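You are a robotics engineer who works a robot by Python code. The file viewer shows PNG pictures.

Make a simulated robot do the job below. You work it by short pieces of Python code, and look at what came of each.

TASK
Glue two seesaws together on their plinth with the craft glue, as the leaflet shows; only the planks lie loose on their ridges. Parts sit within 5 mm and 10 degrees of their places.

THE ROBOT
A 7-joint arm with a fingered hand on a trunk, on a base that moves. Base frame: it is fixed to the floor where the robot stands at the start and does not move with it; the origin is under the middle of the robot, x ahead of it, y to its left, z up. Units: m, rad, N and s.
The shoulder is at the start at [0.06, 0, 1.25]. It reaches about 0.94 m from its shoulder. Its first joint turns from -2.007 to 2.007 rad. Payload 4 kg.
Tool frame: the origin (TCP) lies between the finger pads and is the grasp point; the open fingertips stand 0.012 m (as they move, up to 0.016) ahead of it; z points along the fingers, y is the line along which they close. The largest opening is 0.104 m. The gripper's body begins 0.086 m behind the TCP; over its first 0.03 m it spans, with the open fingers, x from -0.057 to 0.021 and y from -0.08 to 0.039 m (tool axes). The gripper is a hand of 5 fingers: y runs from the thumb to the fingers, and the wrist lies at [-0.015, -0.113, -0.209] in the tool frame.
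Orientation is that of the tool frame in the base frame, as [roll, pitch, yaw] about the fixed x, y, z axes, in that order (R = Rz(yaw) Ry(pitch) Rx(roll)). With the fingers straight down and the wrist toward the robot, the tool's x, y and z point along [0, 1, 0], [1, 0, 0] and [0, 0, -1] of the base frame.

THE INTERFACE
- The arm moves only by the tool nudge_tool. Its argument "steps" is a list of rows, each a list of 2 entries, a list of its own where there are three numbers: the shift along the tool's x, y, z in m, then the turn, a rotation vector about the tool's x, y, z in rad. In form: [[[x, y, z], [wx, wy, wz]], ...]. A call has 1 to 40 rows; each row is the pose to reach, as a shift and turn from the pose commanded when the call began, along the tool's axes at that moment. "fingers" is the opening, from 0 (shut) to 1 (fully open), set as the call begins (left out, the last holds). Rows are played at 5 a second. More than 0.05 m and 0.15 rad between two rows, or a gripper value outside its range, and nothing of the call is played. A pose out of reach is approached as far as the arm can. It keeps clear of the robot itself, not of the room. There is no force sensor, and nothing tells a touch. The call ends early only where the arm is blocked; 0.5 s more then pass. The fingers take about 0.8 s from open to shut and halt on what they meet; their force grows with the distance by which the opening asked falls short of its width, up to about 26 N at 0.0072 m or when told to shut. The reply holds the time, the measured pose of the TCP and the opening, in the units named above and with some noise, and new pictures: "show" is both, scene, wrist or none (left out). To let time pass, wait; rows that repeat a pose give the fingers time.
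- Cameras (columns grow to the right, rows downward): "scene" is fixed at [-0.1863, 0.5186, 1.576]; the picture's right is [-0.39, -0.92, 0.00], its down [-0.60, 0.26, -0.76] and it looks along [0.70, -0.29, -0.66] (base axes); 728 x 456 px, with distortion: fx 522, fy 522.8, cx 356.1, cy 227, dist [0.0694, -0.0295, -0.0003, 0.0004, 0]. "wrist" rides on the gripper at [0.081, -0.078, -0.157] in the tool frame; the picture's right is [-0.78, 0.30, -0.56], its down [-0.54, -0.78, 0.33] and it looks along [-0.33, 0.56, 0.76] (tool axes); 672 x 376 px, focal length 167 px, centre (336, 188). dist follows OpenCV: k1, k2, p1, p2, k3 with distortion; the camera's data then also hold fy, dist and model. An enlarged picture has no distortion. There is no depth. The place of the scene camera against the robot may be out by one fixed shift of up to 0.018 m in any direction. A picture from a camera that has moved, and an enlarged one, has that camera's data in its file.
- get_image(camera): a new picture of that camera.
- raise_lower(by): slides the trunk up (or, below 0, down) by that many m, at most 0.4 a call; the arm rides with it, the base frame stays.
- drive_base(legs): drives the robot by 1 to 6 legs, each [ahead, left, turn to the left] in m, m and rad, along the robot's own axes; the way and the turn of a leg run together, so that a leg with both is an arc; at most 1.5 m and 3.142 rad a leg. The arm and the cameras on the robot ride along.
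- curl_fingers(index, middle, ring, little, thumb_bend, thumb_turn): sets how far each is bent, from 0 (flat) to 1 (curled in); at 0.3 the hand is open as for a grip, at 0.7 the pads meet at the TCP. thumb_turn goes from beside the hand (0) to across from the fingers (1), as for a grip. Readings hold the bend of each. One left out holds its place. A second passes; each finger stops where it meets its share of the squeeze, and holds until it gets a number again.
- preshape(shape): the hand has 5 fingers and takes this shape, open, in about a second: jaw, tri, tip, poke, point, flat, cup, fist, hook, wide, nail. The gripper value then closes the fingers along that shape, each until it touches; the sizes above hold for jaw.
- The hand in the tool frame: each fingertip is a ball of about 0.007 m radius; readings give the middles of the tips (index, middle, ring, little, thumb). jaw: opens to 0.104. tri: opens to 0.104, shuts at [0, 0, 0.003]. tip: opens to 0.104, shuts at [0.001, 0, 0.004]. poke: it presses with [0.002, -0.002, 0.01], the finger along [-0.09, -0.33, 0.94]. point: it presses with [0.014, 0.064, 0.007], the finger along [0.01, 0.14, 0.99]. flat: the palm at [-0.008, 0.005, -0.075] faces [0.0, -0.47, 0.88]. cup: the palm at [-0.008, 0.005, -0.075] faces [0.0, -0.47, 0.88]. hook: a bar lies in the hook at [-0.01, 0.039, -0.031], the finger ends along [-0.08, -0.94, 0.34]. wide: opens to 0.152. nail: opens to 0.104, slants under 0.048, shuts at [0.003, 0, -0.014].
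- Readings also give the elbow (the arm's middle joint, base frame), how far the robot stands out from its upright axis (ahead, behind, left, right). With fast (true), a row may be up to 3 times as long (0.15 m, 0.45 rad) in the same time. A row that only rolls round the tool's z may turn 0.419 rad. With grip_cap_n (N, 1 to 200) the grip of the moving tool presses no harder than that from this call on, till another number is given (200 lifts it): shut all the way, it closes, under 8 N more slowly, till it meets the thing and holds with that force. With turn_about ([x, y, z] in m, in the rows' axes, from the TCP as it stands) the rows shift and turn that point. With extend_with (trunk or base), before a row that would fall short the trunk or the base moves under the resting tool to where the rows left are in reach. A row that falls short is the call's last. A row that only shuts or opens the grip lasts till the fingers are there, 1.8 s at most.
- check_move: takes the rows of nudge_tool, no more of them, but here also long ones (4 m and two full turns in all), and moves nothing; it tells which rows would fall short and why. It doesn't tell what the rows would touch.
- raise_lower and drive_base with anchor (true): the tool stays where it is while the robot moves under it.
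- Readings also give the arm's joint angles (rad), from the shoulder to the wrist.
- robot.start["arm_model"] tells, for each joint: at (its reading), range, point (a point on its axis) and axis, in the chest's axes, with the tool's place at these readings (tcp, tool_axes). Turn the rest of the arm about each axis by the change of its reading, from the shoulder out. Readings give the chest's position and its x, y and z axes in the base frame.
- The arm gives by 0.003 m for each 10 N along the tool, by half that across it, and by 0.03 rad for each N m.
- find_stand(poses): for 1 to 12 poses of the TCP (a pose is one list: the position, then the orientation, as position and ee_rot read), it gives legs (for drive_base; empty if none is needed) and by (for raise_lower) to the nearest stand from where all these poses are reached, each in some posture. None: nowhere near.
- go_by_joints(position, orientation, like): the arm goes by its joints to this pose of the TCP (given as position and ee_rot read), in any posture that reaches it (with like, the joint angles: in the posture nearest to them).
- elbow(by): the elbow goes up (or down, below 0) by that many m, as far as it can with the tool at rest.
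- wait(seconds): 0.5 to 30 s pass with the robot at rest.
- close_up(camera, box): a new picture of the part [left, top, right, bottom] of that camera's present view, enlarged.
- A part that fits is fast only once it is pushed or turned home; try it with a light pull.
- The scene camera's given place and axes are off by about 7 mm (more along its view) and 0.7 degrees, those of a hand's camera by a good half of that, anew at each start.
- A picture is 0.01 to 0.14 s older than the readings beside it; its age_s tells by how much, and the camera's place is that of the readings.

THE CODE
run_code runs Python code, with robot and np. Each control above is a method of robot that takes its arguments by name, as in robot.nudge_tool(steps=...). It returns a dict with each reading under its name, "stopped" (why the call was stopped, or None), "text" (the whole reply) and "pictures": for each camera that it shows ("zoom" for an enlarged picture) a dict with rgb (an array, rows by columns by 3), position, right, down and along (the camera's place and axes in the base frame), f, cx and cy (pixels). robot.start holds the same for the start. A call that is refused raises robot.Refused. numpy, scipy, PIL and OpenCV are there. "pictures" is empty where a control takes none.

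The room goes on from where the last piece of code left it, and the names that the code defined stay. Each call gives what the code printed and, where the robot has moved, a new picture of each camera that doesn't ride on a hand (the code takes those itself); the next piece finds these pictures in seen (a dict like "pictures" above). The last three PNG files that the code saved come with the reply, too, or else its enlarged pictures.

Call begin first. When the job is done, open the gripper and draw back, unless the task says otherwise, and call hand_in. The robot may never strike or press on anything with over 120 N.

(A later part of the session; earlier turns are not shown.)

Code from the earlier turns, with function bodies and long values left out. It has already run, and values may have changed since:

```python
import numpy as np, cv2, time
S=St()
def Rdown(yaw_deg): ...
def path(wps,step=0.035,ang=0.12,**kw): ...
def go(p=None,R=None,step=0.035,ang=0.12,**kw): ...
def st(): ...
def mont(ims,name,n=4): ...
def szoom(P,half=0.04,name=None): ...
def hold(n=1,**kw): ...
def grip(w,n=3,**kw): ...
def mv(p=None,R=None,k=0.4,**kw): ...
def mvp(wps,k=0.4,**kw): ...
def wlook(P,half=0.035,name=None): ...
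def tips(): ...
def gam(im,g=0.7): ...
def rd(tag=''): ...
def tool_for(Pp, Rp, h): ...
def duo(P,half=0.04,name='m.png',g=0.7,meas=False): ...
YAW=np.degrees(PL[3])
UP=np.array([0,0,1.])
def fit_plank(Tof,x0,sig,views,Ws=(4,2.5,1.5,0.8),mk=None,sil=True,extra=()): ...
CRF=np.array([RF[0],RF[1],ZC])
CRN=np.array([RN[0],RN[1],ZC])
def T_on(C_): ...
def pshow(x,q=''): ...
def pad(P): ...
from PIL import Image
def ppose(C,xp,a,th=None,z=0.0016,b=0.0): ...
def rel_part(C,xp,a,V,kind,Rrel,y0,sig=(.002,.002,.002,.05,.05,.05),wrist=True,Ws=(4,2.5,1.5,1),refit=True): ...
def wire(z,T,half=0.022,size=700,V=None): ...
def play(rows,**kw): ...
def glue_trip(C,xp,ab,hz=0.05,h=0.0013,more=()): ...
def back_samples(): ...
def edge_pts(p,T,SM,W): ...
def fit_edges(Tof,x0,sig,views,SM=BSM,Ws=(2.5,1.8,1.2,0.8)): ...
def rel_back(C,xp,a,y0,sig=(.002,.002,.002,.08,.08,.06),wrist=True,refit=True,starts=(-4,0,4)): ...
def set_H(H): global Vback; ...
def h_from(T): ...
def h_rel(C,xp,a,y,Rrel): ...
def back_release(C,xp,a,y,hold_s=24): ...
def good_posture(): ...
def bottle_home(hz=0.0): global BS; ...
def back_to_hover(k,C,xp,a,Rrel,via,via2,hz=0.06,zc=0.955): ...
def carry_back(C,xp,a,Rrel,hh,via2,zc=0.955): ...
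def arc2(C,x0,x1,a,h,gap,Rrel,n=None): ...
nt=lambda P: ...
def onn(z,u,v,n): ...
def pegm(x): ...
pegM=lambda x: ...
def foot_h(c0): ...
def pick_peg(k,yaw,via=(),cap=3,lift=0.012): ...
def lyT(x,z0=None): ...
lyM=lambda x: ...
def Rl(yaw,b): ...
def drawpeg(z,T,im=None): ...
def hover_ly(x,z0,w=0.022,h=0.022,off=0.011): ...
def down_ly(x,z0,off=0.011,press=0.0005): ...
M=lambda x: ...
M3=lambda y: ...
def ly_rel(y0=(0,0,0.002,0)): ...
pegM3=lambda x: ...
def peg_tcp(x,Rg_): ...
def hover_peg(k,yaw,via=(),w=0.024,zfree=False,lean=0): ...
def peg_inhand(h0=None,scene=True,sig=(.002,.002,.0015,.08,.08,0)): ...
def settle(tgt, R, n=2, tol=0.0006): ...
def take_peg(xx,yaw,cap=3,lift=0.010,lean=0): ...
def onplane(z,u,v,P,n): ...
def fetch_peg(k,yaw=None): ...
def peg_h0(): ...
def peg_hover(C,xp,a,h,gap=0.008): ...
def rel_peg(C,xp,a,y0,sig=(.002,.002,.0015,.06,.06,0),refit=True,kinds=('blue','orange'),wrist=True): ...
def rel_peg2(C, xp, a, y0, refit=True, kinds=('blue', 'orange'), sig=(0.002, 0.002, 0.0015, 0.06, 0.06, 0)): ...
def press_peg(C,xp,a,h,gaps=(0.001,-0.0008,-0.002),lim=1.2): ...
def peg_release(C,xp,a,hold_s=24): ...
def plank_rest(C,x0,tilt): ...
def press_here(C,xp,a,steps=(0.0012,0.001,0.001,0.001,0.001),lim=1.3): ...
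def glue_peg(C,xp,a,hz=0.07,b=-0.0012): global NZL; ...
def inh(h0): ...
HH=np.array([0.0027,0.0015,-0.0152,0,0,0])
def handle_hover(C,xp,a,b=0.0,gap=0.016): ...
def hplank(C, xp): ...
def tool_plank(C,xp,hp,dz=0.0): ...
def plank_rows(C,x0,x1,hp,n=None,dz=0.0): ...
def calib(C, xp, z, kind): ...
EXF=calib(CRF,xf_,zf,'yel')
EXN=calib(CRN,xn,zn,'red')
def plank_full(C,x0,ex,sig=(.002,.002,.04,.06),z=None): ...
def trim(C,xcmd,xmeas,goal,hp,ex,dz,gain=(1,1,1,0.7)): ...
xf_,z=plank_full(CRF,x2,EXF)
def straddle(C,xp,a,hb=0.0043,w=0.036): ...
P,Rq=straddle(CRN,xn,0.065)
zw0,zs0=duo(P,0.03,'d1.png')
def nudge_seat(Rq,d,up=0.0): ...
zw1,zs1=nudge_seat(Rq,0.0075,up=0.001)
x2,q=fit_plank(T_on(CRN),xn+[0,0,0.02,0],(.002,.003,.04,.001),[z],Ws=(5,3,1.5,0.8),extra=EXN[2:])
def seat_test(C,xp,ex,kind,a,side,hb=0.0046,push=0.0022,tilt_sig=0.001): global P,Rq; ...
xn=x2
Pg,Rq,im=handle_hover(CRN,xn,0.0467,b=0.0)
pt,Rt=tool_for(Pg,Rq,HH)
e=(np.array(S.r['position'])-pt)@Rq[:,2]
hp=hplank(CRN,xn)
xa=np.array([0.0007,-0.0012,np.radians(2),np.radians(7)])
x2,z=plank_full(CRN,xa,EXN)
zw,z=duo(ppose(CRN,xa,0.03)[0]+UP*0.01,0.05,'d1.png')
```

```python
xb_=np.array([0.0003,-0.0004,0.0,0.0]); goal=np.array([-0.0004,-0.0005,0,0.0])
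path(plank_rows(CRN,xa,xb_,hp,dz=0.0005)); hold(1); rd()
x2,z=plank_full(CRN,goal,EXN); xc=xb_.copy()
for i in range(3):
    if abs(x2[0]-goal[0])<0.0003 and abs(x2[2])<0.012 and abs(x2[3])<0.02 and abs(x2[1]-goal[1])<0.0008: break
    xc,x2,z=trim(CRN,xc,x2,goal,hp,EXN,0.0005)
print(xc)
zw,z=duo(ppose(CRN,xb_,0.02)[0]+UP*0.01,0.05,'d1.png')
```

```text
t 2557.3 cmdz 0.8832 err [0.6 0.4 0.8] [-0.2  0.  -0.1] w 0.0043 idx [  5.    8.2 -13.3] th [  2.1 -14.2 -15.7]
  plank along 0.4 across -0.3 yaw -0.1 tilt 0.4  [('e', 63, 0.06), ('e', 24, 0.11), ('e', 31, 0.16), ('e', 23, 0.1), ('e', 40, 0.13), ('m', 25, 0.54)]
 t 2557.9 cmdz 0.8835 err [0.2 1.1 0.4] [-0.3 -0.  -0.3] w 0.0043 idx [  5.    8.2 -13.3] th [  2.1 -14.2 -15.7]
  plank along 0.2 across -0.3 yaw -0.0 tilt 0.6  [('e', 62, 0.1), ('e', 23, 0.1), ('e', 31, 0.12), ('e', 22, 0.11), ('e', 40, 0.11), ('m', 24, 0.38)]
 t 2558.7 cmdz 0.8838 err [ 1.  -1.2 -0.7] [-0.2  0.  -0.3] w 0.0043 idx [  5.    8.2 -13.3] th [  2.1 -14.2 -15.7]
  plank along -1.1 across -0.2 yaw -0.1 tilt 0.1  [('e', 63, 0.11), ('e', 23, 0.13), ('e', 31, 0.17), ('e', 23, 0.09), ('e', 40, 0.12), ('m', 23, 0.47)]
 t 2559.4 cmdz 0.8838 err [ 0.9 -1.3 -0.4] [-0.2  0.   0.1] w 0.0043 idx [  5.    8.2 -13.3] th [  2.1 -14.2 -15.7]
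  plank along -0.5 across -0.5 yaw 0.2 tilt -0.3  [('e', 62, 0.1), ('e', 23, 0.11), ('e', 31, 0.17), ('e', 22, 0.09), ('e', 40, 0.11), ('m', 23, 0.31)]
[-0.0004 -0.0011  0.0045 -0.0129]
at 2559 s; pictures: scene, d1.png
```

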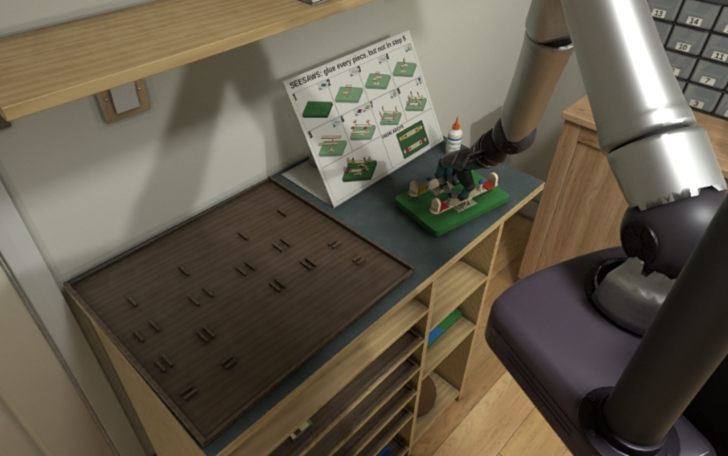

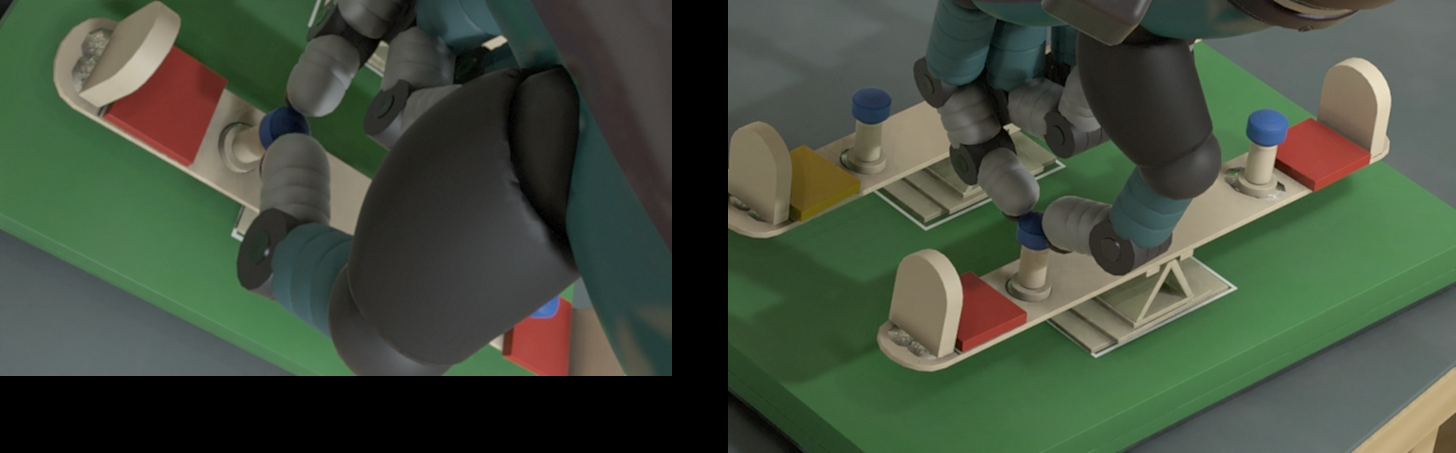

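```python
grip(0.013,3); rd('ajar'); x2,z=plank_full(CRN,x2,EXN)
grip(0.022,3); hold(5); rd('open'); x2,z=plank_full(CRN,x2,EXN)
zw,z=duo(ppose(CRN,xb_,0.02)[0]+UP*0.01,0.05,'d1.png')
```

```text
ajar t 2560.8 cmdz 0.8838 err [-0.6 -1.6  0.3] [-0.2  0.   0.1] w 0.0132 idx [  3.   14.1 -14.6] th [  2.1 -14.2 -15.7]
  plank along -0.5 across -0.5 yaw 0.2 tilt 0.1  [('e', 62, 0.05), ('e', 23, 0.14), ('e', 31, 0.12), ('e', 28, 0.12), ('e', 40, 0.11), ('m', 24, 0.46)]
open t 2562.9 cmdz 0.8838 err [-0.6 -1.6  0.3] [-0.2  0.   0.1] w 0.0214 idx [  2.5  18.5 -12.8] th [  1.8 -18.4 -14.8]
  plank along -0.5 across -0.5 yaw 0.1 tilt 0.2  [('e', 57, 0.07), ('e', 23, 0.18), ('e', 31, 0.1), ('e', 39, 0.11), ('e', 40, 0.11), ('m', 23, 0.38)]
at 2563 s; pictures: scene, d1.png
```

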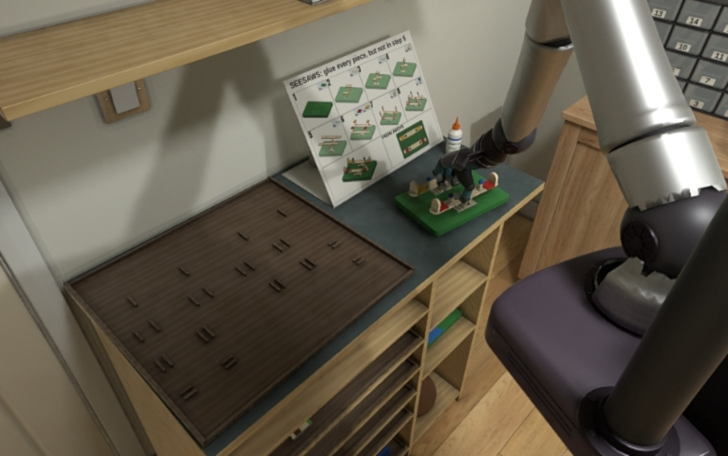

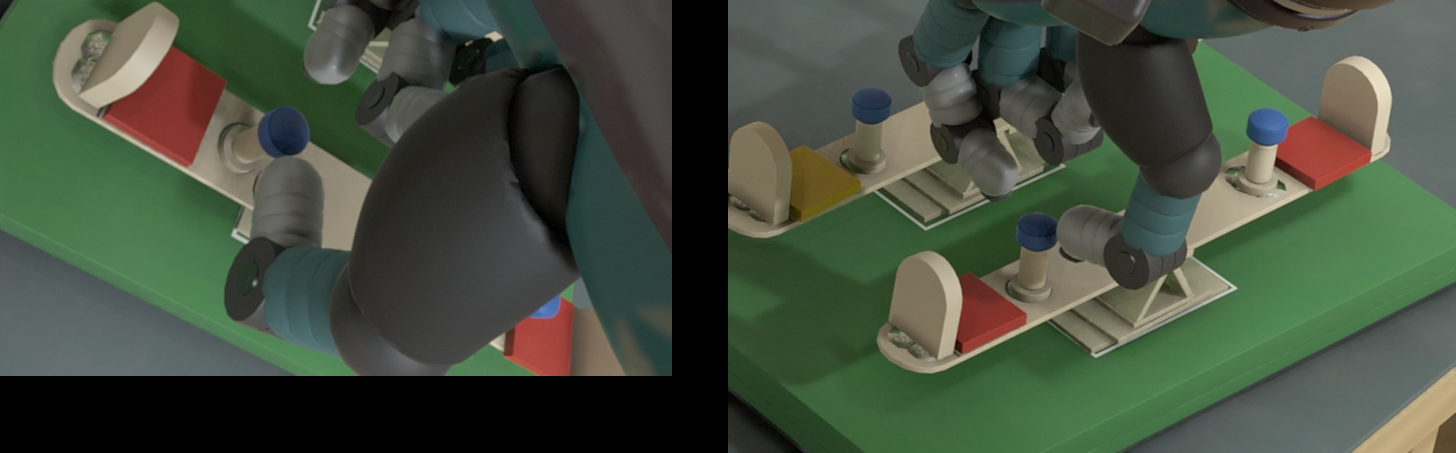

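```python
xn=x2
mvp([(S.p+UP*0.02,S.R,0.008),(S.p+UP*0.08,S.R)])
mvp([([0.58,-0.14,0.99],Rdown(YAW))]); S.r=robot.preshape(shape='tip'); grip(0.036,3)
xf_,z=plank_full(CRF,xf_,EXF)
x2=seat_test(CRF,xf_,EXF,'yel',0.066,-1,hb=0.0048,tilt_sig=0.03)
```

```text
plank along -0.1 across 0.1 yaw 0.5 tilt 0.2  [('e', 77, 0.12), ('e', 18, 0.25), ('e', 28, 0.3), ('e', 40, 0.1), ('e', 40, 0.08), ('m', 27, 0.19)]
 t 2571.7 cmdz 0.8760 err [ 0.4 -0.   0.2] [-0.   0.  -0.1] w 0.0368 idx [-0.5 25.8  4.5] th [  0.  -26.9   3.7]
balls in plank frame [[ -0.9 -27.    4.7]
 [ -0.3  25.7   5.6]]
gap 5.8
nudged t 2573.8 cmdz 0.8750 err [1.7 0.7 0.1] [ 0.1 -0.1 -0.1] w 0.0368 idx [-0.5 25.8  4.5] th [  0.  -26.9   3.7]
balls in plank frame [[ -0.4 -36.4   3.6]
 [  0.2  16.3   4.5]]
  plank along -0.1 across 0.1 yaw 0.5 tilt 0.2  
  plank along -0.0 across -0.3 yaw -3.1 tilt 0.2  [('e', 82, 0.12), ('e', 40, 0.08), ('e', 40, 0.12), ('m', 27, 0.32)]
yel 70.4 -0.4 [(49, 0.23)]
yel -70.2 -0.1 [(63, 0.24)]
blue 46.4 1.5 [(80, 0.09)]
blue -45.1 -0.2 [(80, 0.08)]
at 2577 s; pictures: scene, e.png
```

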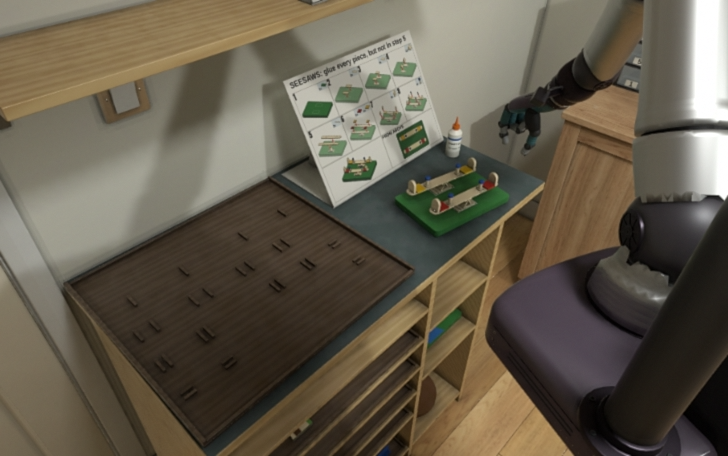

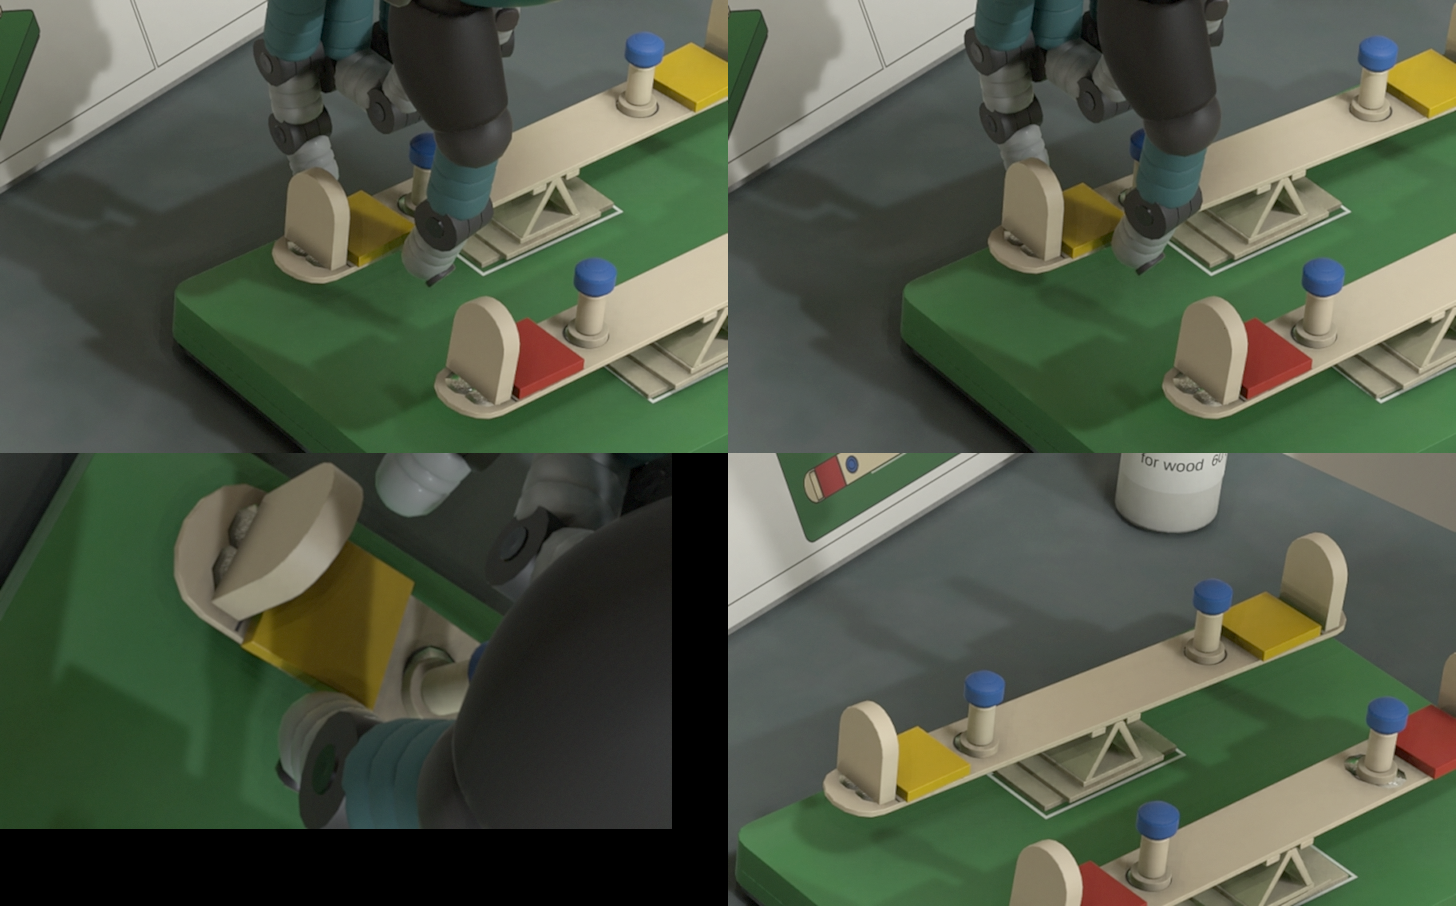

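```python
xf_=x2
x2=seat_test(CRF,xf_,EXF,'yel',-0.064,-1,hb=0.0048,push=0.002,tilt_sig=0.03)
```

```text
t 2580.4 cmdz 0.8761 err [ 0.4 -0.2  0. ] [-0.  -0.   0.1] w 0.0368 idx [-0.5 25.8  4.5] th [  0.  -26.9   3.7]
balls in plank frame [[ -1.3 -26.9   4.2]
 [ -0.9  25.8   5. ]]
gap 5.8
nudged t 2582.5 cmdz 0.8751 err [0.2 0.2 0.3] [-0.  -0.   0.1] w 0.0368 idx [-0.5 25.8  4.5] th [  0.  -26.9   3.7]
balls in plank frame [[ -0.8 -34.6   3.5]
 [ -0.4  18.1   4.3]]
  plank along -0.0 across -0.3 yaw -3.1 tilt 0.2  
  plank along 0.0 across -0.5 yaw -0.8 tilt 0.2  [('e', 80, 0.1), ('e', 40, 0.08), ('e', 40, 0.08), ('m', 28, 0.24)]
yel 70.2 -0.4 [(47, 0.25)]
yel -70.5 -0.1 [(59, 0.22)]
blue 46.3 1.5 [(80, 0.09)]
blue -45.1 -0.2 [(80, 0.07)]
at 2586 s; pictures: scene, e.png
```

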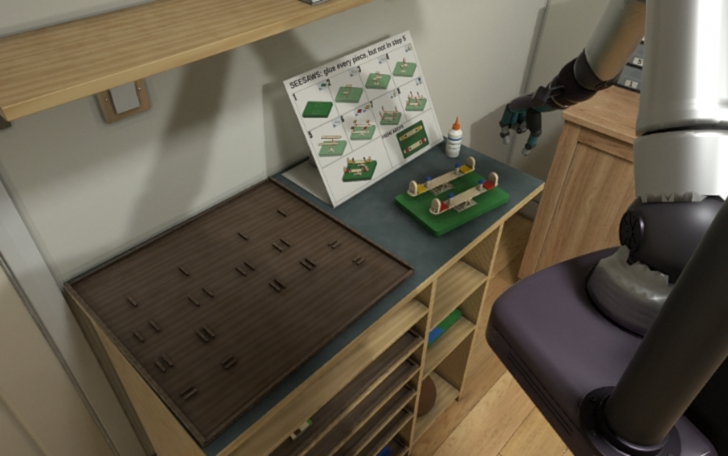

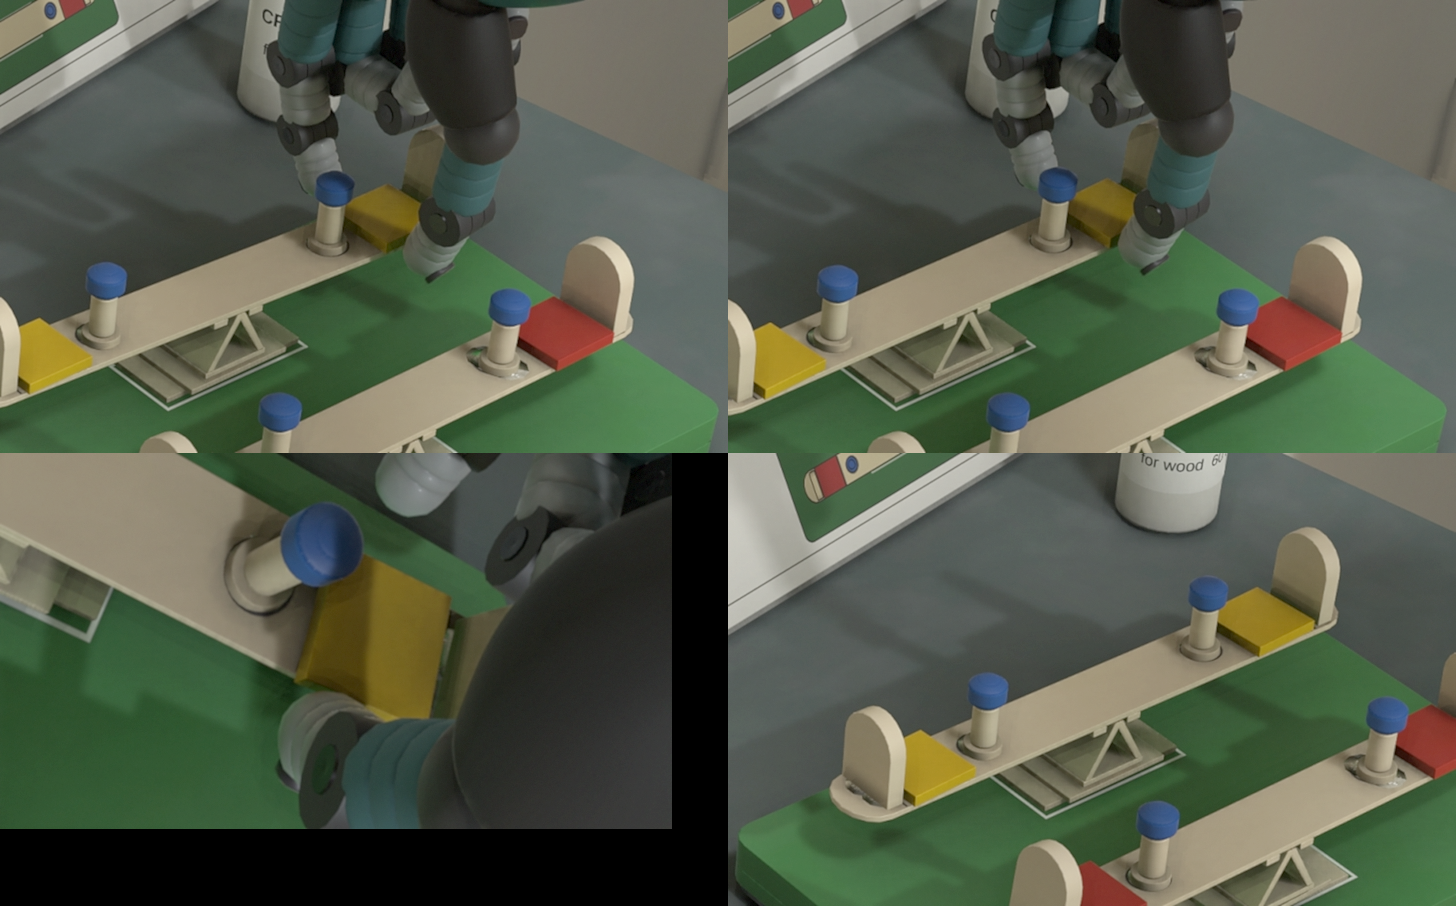

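```python
xf_=x2; S.r=robot.preshape(shape='nail'); grip(0.024,2)
def trim(C,xcmd,xmeas,goal,hp,ex,dz,a,gain=(0.8,0.9,0.9,0.7)):
    xc=np.array(xcmd)+(np.array(goal)-xmeas)*gain
    T=tool_plank(C,np.r_[xc[:3],0.0],hp,dz-xc[3]*a)
    path([(*T,0.003)]); hold(1); rd()
    x,z=plank_full(C,xmeas,ex); return xc,x,z
def pull_test(C,xp,ex,a,b,goal):
    Pg,Rq,im=handle_hover(C,xp,a,b=b)
    pt,Rt=tool_for(Pg,Rq,HH)
    mv(pt,Rt,step=0.008); hold(1); rd('pre')
    e=(np.array(S.r['position'])-pt)@Rq[:,2]
    if e>0.0006: go(S.p-Rq[:,2]*e); rd('corr')
    hold(3,fingers=0.0,grip_cap_n=3); rd('shut'); assert S.r['gripper_width']>0.003
    x0=np.r_[xp[:3],0.0]; hp=hplank(C,x0); xa=np.r_[goal[:3],np.radians(5)]
    path(plank_rows(C,x0,xa,hp)); hold(1); rd('pulled')
    x2,z=plank_full(C,xa,ex); im1=gam(z['rgb'])
    xc=np.array(goal); path(plank_rows(C,xa,xc,hp)); hold(1); rd('back')
    x2,z=plank_full(C,goal,ex)
    for i in range(4):
        if abs(x2[0]-goal[0])<0.00035 and abs(x2[2])<0.01 and abs(x2[3])<0.02 and abs(x2[1]-goal[1])<0.0008: break
        xc,x2,z=trim(C,xc,x2,goal,hp,ex,0.0,a)
    mont([im1,gam(z['rgb'])],'e.png',2); return x2
x2=pull_test(CRF,xf_,EXF,-0.0452,-0.0002,np.array([0,-0.0003,0,0.0]))
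```

```text
t 2591.7 cmdz 0.8990 err [0.4 0.3 0.1] [ 0.1 -0.1 -0. ] w 0.0236 idx [  3.4  18.6 -13. ] th [  2.4 -19.8 -15.1]
peg by wrist [-0.3 -0.5] [(80, 0.07)]
pre t 2593.0 cmdz 0.8827 err [-0.2 -0.2  0.4] [-0.1  0.1  0.1] w 0.0236 idx [  3.4  18.6 -13. ] th [  2.4 -19.8 -15.1]
shut t 2594.8 cmdz 0.8827 err [-0.1 -0.3  0.6] [-0.2  0.1 -0.1] w 0.0045 idx [  4.4   8.3 -13.3] th [  3.3 -12.7 -15.5]
pulled t 2596.2 cmdz 0.8870 err [ 0.3  0.6 -0.2] [0.2 0.  0.1] w 0.0045 idx [  4.4   8.3 -13.3] th [  3.3 -12.7 -15.5]
  plank along 0.6 across -1.1 yaw -1.9 tilt 3.0  [('e', 78, 0.11), ('e', 21, 0.26), ('e', 20, 0.26), ('e', 40, 0.1), ('e', 19, 0.13), ('m', 27, 0.27)]
back t 2597.5 cmdz 0.8827 err [-0.1  1.  -0.5] [-0.1  0.1  0.2] w 0.0045 idx [  4.4   8.3 -13.3] th [  3.3 -12.7 -15.5]
  plank along 0.4 across -0.9 yaw -1.7 tilt -3.4  [('e', 82, 0.19), ('e', 19, 0.21), ('e', 15, 0.21), ('e', 40, 0.11), ('e', 22, 0.19), ('m', 25, 0.2)]
 t 2598.7 cmdz 0.8846 err [ 0.7  0.4 -1.8] [-0.1  0.2  0.1] w 0.0045 idx [  4.4   8.3 -13.3] th [  3.3 -12.7 -15.5]
  plank along -1.0 across -0.7 yaw -0.2 tilt -0.9  [('e', 82, 0.15), ('e', 20, 0.26), ('e', 15, 0.24), ('e', 40, 0.04), ('e', 24, 0.16), ('m', 23, 0.15)]
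 t 2599.4 cmdz 0.8851 err [-0.1 -0.4 -1.2] [-0.1  0.2 -0.1] w 0.0045 idx [  4.4   8.3 -13.3] th [  3.3 -12.7 -15.5]
  plank along -0.3 across -0.3 yaw -0.5 tilt -0.6  [('e', 80, 0.15), ('e', 21, 0.27), ('e', 17, 0.32), ('e', 40, 0.05), ('e', 23, 0.12), ('m', 23, 0.18)]
at 2599 s; pictures: scene, e.png
```

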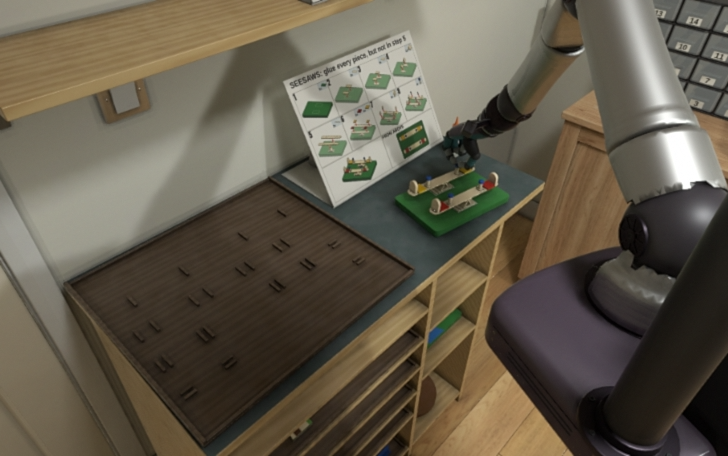

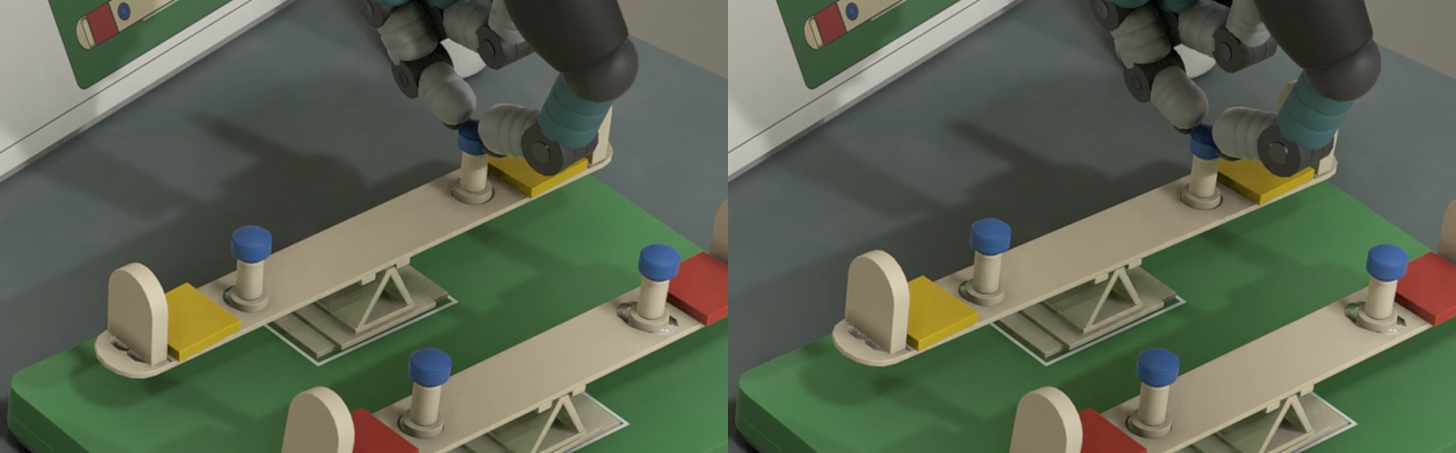

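```python
grip(0.013,3); rd('ajar'); x2,z=plank_full(CRF,x2,EXF)
grip(0.022,3); hold(5); rd('open'); x2,z=plank_full(CRF,x2,EXF)
zw,z=duo(ppose(CRF,x2,-0.03)[0]+UP*0.01,0.05,'d1.png')
```

```text
ajar t 2600.7 cmdz 0.8851 err [ 0.  -0.1 -0.9] [-0.1  0.2 -0.1] w 0.014 idx [  3.   14.5 -14. ] th [  2.4 -15.  -15.2]
  plank along -0.3 across 1.7 yaw 1.7 tilt 0.2  [('e', 78, 0.09), ('e', 19, 0.21), ('e', 16, 0.31), ('e', 40, 0.06), ('e', 27, 0.07), ('m', 27, 0.19)]
open t 2602.8 cmdz 0.8851 err [ 0.  -0.1 -0.9] [-0.1  0.2 -0.1] w 0.0215 idx [  3.3  17.5 -13.9] th [  1.9 -18.8 -15.1]
  plank along -0.2 across 1.6 yaw 1.8 tilt 0.1  [('e', 74, 0.1), ('e', 19, 0.26), ('e', 8, 0.32), ('e', 40, 0.08), ('e', 36, 0.11), ('m', 25, 0.22)]
at 2603 s; pictures: scene, d1.png
```

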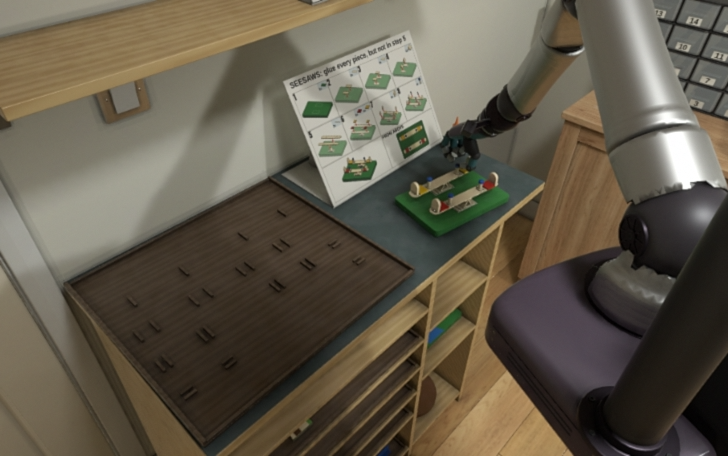

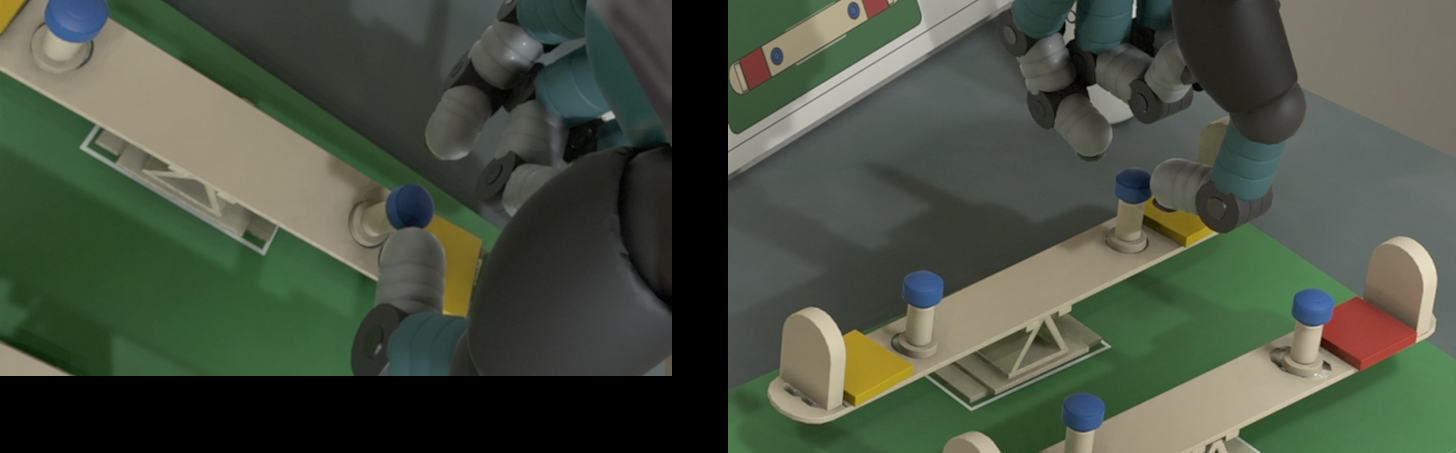

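```python
xf_=x2
mvp([(S.p+UP*0.02,S.R,0.008),([S.p[0],S.p[1],0.95],S.R)])
def recentre(C,xp,ex,a,b,goal):
    Pg,Rq,im=handle_hover(C,xp,a,b=b)
    pt,Rt=tool_for(Pg,Rq,HH)
    mv(pt,Rt,step=0.008); hold(1); rd('pre')
    e=(np.array(S.r['position'])-pt)@Rq[:,2]
    if e>0.0006: go(S.p-Rq[:,2]*e); rd('corr')
    hold(3,fingers=0.0,grip_cap_n=3); rd('shut'); assert S.r['gripper_width']>0.003
    xc=np.r_[xp[:3],0.0]; hp=hplank(C,xc); x2,z=plank_full(C,xp,ex)
    for i in range(5):
        if abs(x2[0]-goal[0])<0.00035 and abs(x2[2])<0.01 and abs(x2[3])<0.02 and abs(x2[1]-goal[1])<0.0007: break
        xc,x2,z=trim(C,xc,x2,goal,hp,ex,0.0,a)
    return x2
x2=recentre(CRF,xf_,EXF,0.0464,0.0015,np.array([0,-0.0004,0,0.0]))
zw,z=duo(ppose(CRF,x2,0.02)[0]+UP*0.01,0.05,'d1.png')
```

```text
t 2606.4 cmdz 0.8990 err [-0.2  0.5  0.3] [ 0.1  0.1 -0.1] w 0.0233 idx [  1.9  18.1 -13.2] th [  1.8 -20.9 -14. ]
peg by wrist [ 0.  -0.5] [(80, 0.06)]
pre t 2608.1 cmdz 0.8817 err [ 0.6 -0.7 -1. ] [ 0.1 -0.1  0.1] w 0.0233 idx [  1.9  18.1 -13.2] th [  1.8 -20.9 -14. ]
shut t 2609.7 cmdz 0.8817 err [ 0.7 -0.6 -0.9] [ 0.1 -0.1  0.1] w 0.003 idx [  4.8   6.6 -12.4] th [  1.6 -14.6 -14.1]
Traceback (most recent call last):
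  File "code355", line 15, in <module>
    x2=recentre(CRF,xf_,EXF,0.0464,0.0015,np.array([0,-0.0004,0,0.0]))
  File "code355", line 9, in recentre
    hold(3,fingers=0.0,grip_cap_n=3); rd('shut'); assert S.r['gripper_width']>0.003
                                                         ^^^^^^^^^^^^^^^^^^^^^^^^^^
AssertionError
at 2610 s; pictures: scene, 3183_zoom.png
```

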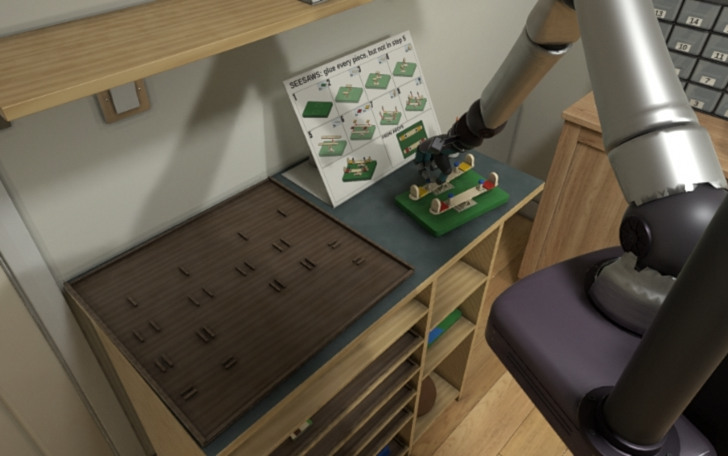

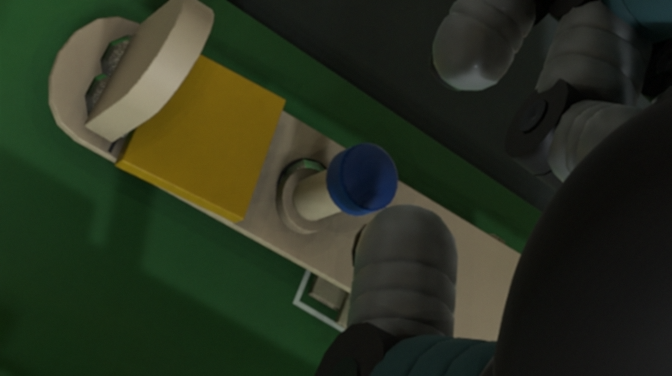

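```python
x2,z=plank_full(CRF,xf_,EXF)
zw,z=duo(ppose(CRF,x2,0.046)[0]+UP*0.012,0.025,'d1.png')
```

```text
plank along -0.3 across 0.9 yaw 2.7 tilt 4.7  [('e', 57, 0.13), ('e', 20, 0.2), ('e', 28, 0.24), ('e', 27, 0.14), ('e', 40, 0.1), ('m', 27, 0.17)]
at 2610 s; pictures: d1.png
```

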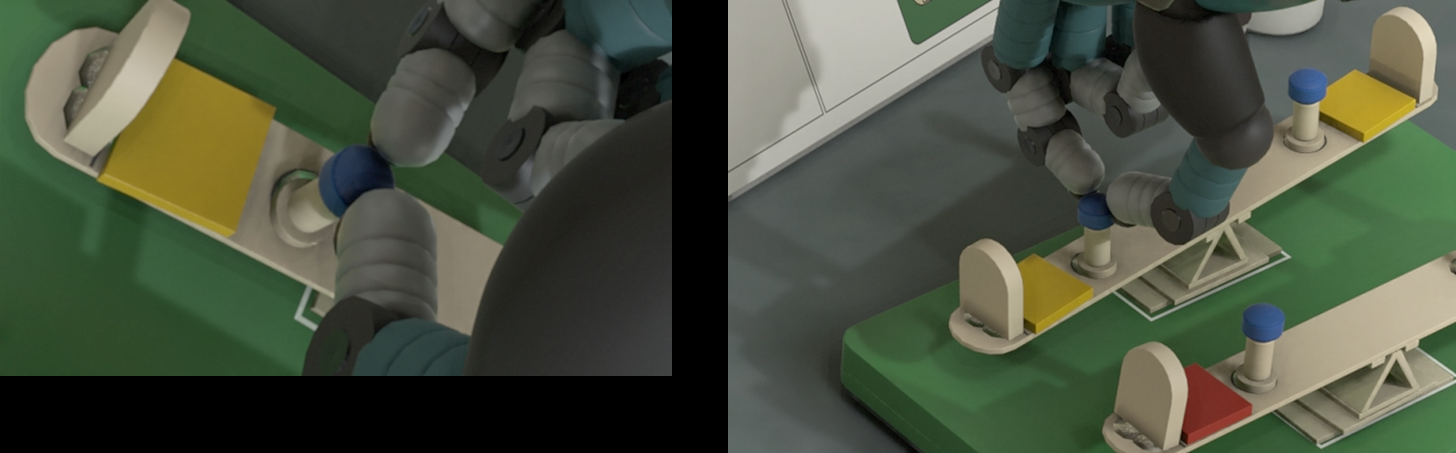

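```python
goal=np.array([0,-0.0004,0,0.0]); a=0.0464
hp=hplank(CRF,x2); xs_=x2.copy(); xc=goal.copy()
path(plank_rows(CRF,xs_,xc,hp,n=5)); hold(1); rd()
x2,z=plank_full(CRF,goal,EXF)
for i in range(5):
    if abs(x2[0]-goal[0])<0.00035 and abs(x2[2])<0.01 and abs(x2[3])<0.02 and abs(x2[1]-goal[1])<0.0007: break
    if S.r['gripper_width']<0.001: break
    xc,x2,z=trim(CRF,xc,x2,goal,hp,EXF,0.0,a)
zw,z=duo(ppose(CRF,x2,0.046)[0]+UP*0.012,0.025,'d1.png')
```

```text
t 2611.8 cmdz 0.8851 err [ 0.7  0.1 -0.8] [-0.2  0.  -0.2] w 0.0029 idx [  4.8   6.6 -12.4] th [  3.3 -14.5 -14.1]
  plank along -0.8 across 0.6 yaw -0.9 tilt -0.4  [('e', 61, 0.14), ('e', 18, 0.19), ('e', 28, 0.26), ('e', 29, 0.11), ('e', 40, 0.1), ('m', 23, 0.12)]
 t 2612.7 cmdz 0.8849 err [-0.8  0.4  0. ] [ 0.2 -0.   0.1] w 0.0029 idx [  4.8   6.6 -12.4] th [  2.7 -13.1 -14.4]
  plank along 0.5 across 0.6 yaw -0.1 tilt -0.9  [('e', 62, 0.14), ('e', 19, 0.24), ('e', 28, 0.3), ('e', 29, 0.13), ('e', 40, 0.08), ('m', 24, 0.15)]
 t 2613.4 cmdz 0.8844 err [ 0.8 -1.2  1. ] [ 0.2 -0.  -0.1] w 0.0029 idx [  4.8   6.6 -12.4] th [  2.7 -13.1 -14.4]
  plank along -0.0 across -0.3 yaw -0.4 tilt -0.2  [('e', 60, 0.1), ('e', 19, 0.2), ('e', 27, 0.27), ('e', 31, 0.12), ('e', 40, 0.08), ('m', 24, 0.15)]
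at 2613 s; pictures: scene, d1.png
```

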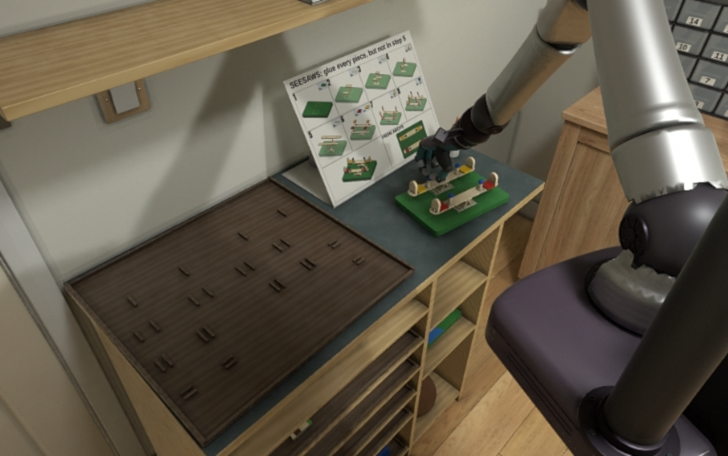

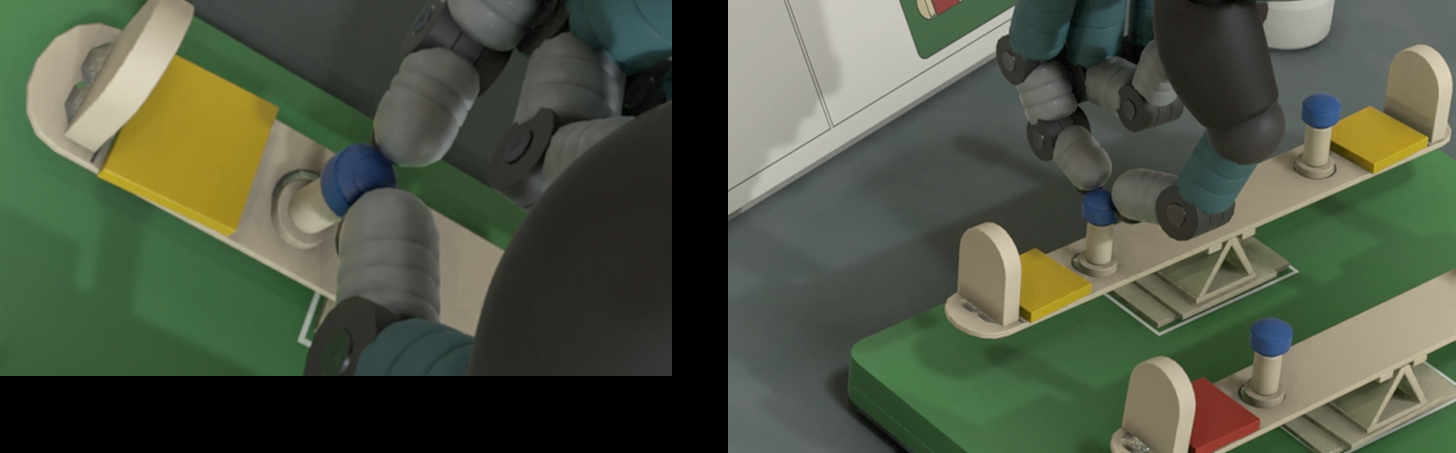

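```python
hold(2,grip_cap_n=1.2); x2,z=plank_full(CRF,x2,EXF)
grip(0.013,3); rd('ajar'); x2,z=plank_full(CRF,x2,EXF)
grip(0.022,3); hold(5); rd('open'); x2,z=plank_full(CRF,x2,EXF)
zw,z=duo(ppose(CRF,x2,0.03)[0]+UP*0.01,0.05,'d1.png')
```

```text
plank along 0.2 across -0.1 yaw -0.6 tilt -0.5  [('e', 68, 0.11), ('e', 20, 0.29), ('e', 29, 0.23), ('e', 30, 0.18), ('e', 40, 0.13), ('m', 23, 0.19)]
ajar t 2615.9 cmdz 0.8844 err [ 0.9 -1.2  1. ] [ 0.2 -0.  -0.1] w 0.0138 idx [  3.4  14.  -14.5] th [  3.3 -15.4 -14.7]
  plank along 0.3 across -0.1 yaw -0.3 tilt 0.2  [('e', 67, 0.12), ('e', 19, 0.26), ('e', 31, 0.25), ('e', 35, 0.1), ('e', 40, 0.13), ('m', 27, 0.19)]
open t 2618.0 cmdz 0.8844 err [ 0.9 -1.2  1. ] [ 0.2 -0.  -0.1] w 0.0221 idx [  3.7  19.3 -14.2] th [  2.4 -19.7 -15.2]
  plank along 0.3 across -0.0 yaw -0.3 tilt 0.2  [('e', 61, 0.11), ('e', 19, 0.19), ('e', 31, 0.26), ('e', 40, 0.11), ('e', 40, 0.12), ('m', 24, 0.19)]
at 2618 s; pictures: scene, d1.png
```

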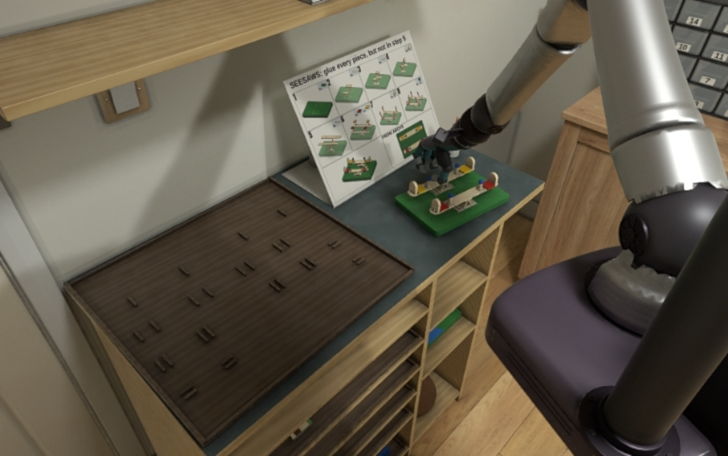

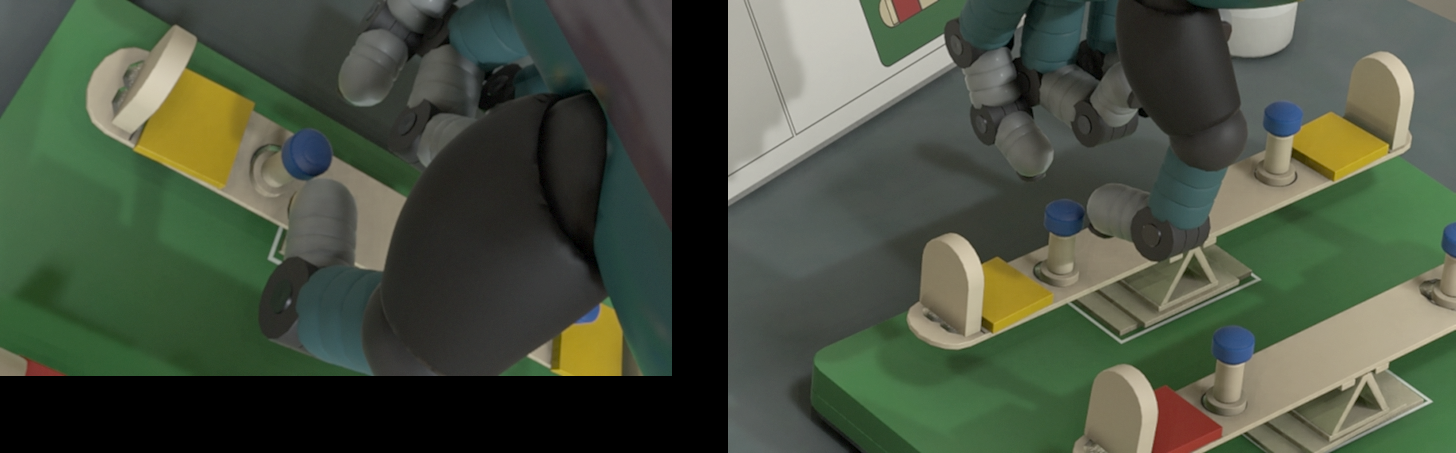

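```python
xf_=x2
mvp([(S.p+UP*0.02,S.R,0.008),([S.p[0],S.p[1],0.96],S.R)])
mvp([([0.63,-0.21,0.99],Rdown(YAW))]); mv(); st()
zw=wlook((CRN+CRF)/2,0.09)
Image.fromarray(cv2.resize(gam(zw['rgb']),None,fx=2,fy=2,interpolation=cv2.INTER_CUBIC)).save('d1.png')
mvp([([0.52,-0.28,1.03],Rdown(0))]); mv()
xf_,zf=plank_full(CRF,xf_,EXF); xn,zn=plank_full(CRN,xn,EXN)
ims=[]
for C,xp,z,kind in ((CRF,xf_,zf,'yel'),(CRN,xn,zn,'red')):
    _=calib(C,xp,z,kind)
    for a in (0.087,-0.087):
        _,y,im=rel_back(C,xp,a,[0,0,0,0,0,0],wrist=False,refit=False,sig=(.002,.002,.0005,.05,.06,.06)); ims+=im
mont(ims,'e.png',4)
z=szoom((CRN+CRF)/2,0.08); Image.fromarray(cv2.resize(gam(z['rgb']),None,fx=2,fy=2,interpolation=cv2.INTER_CUBIC)).save('d2.png')
```

```text
t 2621.5 p [0.6291, -0.2118, 0.9918] w 0.0221 err mm [-0.3 -0.6  0.6] deg [-0.07 -0.07  0.1 ] 
  q [0.374, 0.853, -0.18, 1.464, -2.011, -0.569, 1.574] elbow [0.3053, -0.0956, 1.4349] trunk [-0.785, 0.205] base [-0.0009, 0.0044, -0.003]
  plank along 0.3 across -0.0 yaw -0.2 tilt 0.2  [('e', 81, 0.12), ('e', 19, 0.21), ('e', 30, 0.28), ('e', 40, 0.1), ('e', 40, 0.1), ('m', 26, 0.18)]
  plank along -0.5 across -0.5 yaw 0.2 tilt 0.1  [('e', 79, 0.06), ('e', 24, 0.11), ('e', 29, 0.12), ('e', 40, 0.05), ('e', 40, 0.12), ('m', 24, 0.51)]
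yel 70.4 -0.4 [(48, 0.26)]
yel -70.3 -0.2 [(60, 0.24)]
blue 46.3 1.5 [(80, 0.1)]
blue -45.1 -0.2 [(80, 0.1)]
  back at 87.4 across -1.1 up 0.1 roll 0.7 lean 0.3 yaw -1.0 [(89, 92)]
  back at -88.7 across -0.0 up 0.1 roll -0.3 lean 0.1 yaw 0.0 [(79, 80)]
red 71.1 -1.0 [(47, 0.04)]
red -70.1 1.2 [(60, 0.15)]
blue 47.3 0.2 [(80, 0.06)]
blue -45.5 1.4 [(80, 0.06)]
  back at 88.3 across -1.6 up 0.1 roll -0.5 lean -2.6 yaw -1.9 [(91, 91)]
  back at -87.4 across 0.2 up -0.1 roll -0.2 lean 3.0 yaw 0.9 [(79, 80)]
at 2623 s; pictures: scene, d1.png, e.png, d2.png
```

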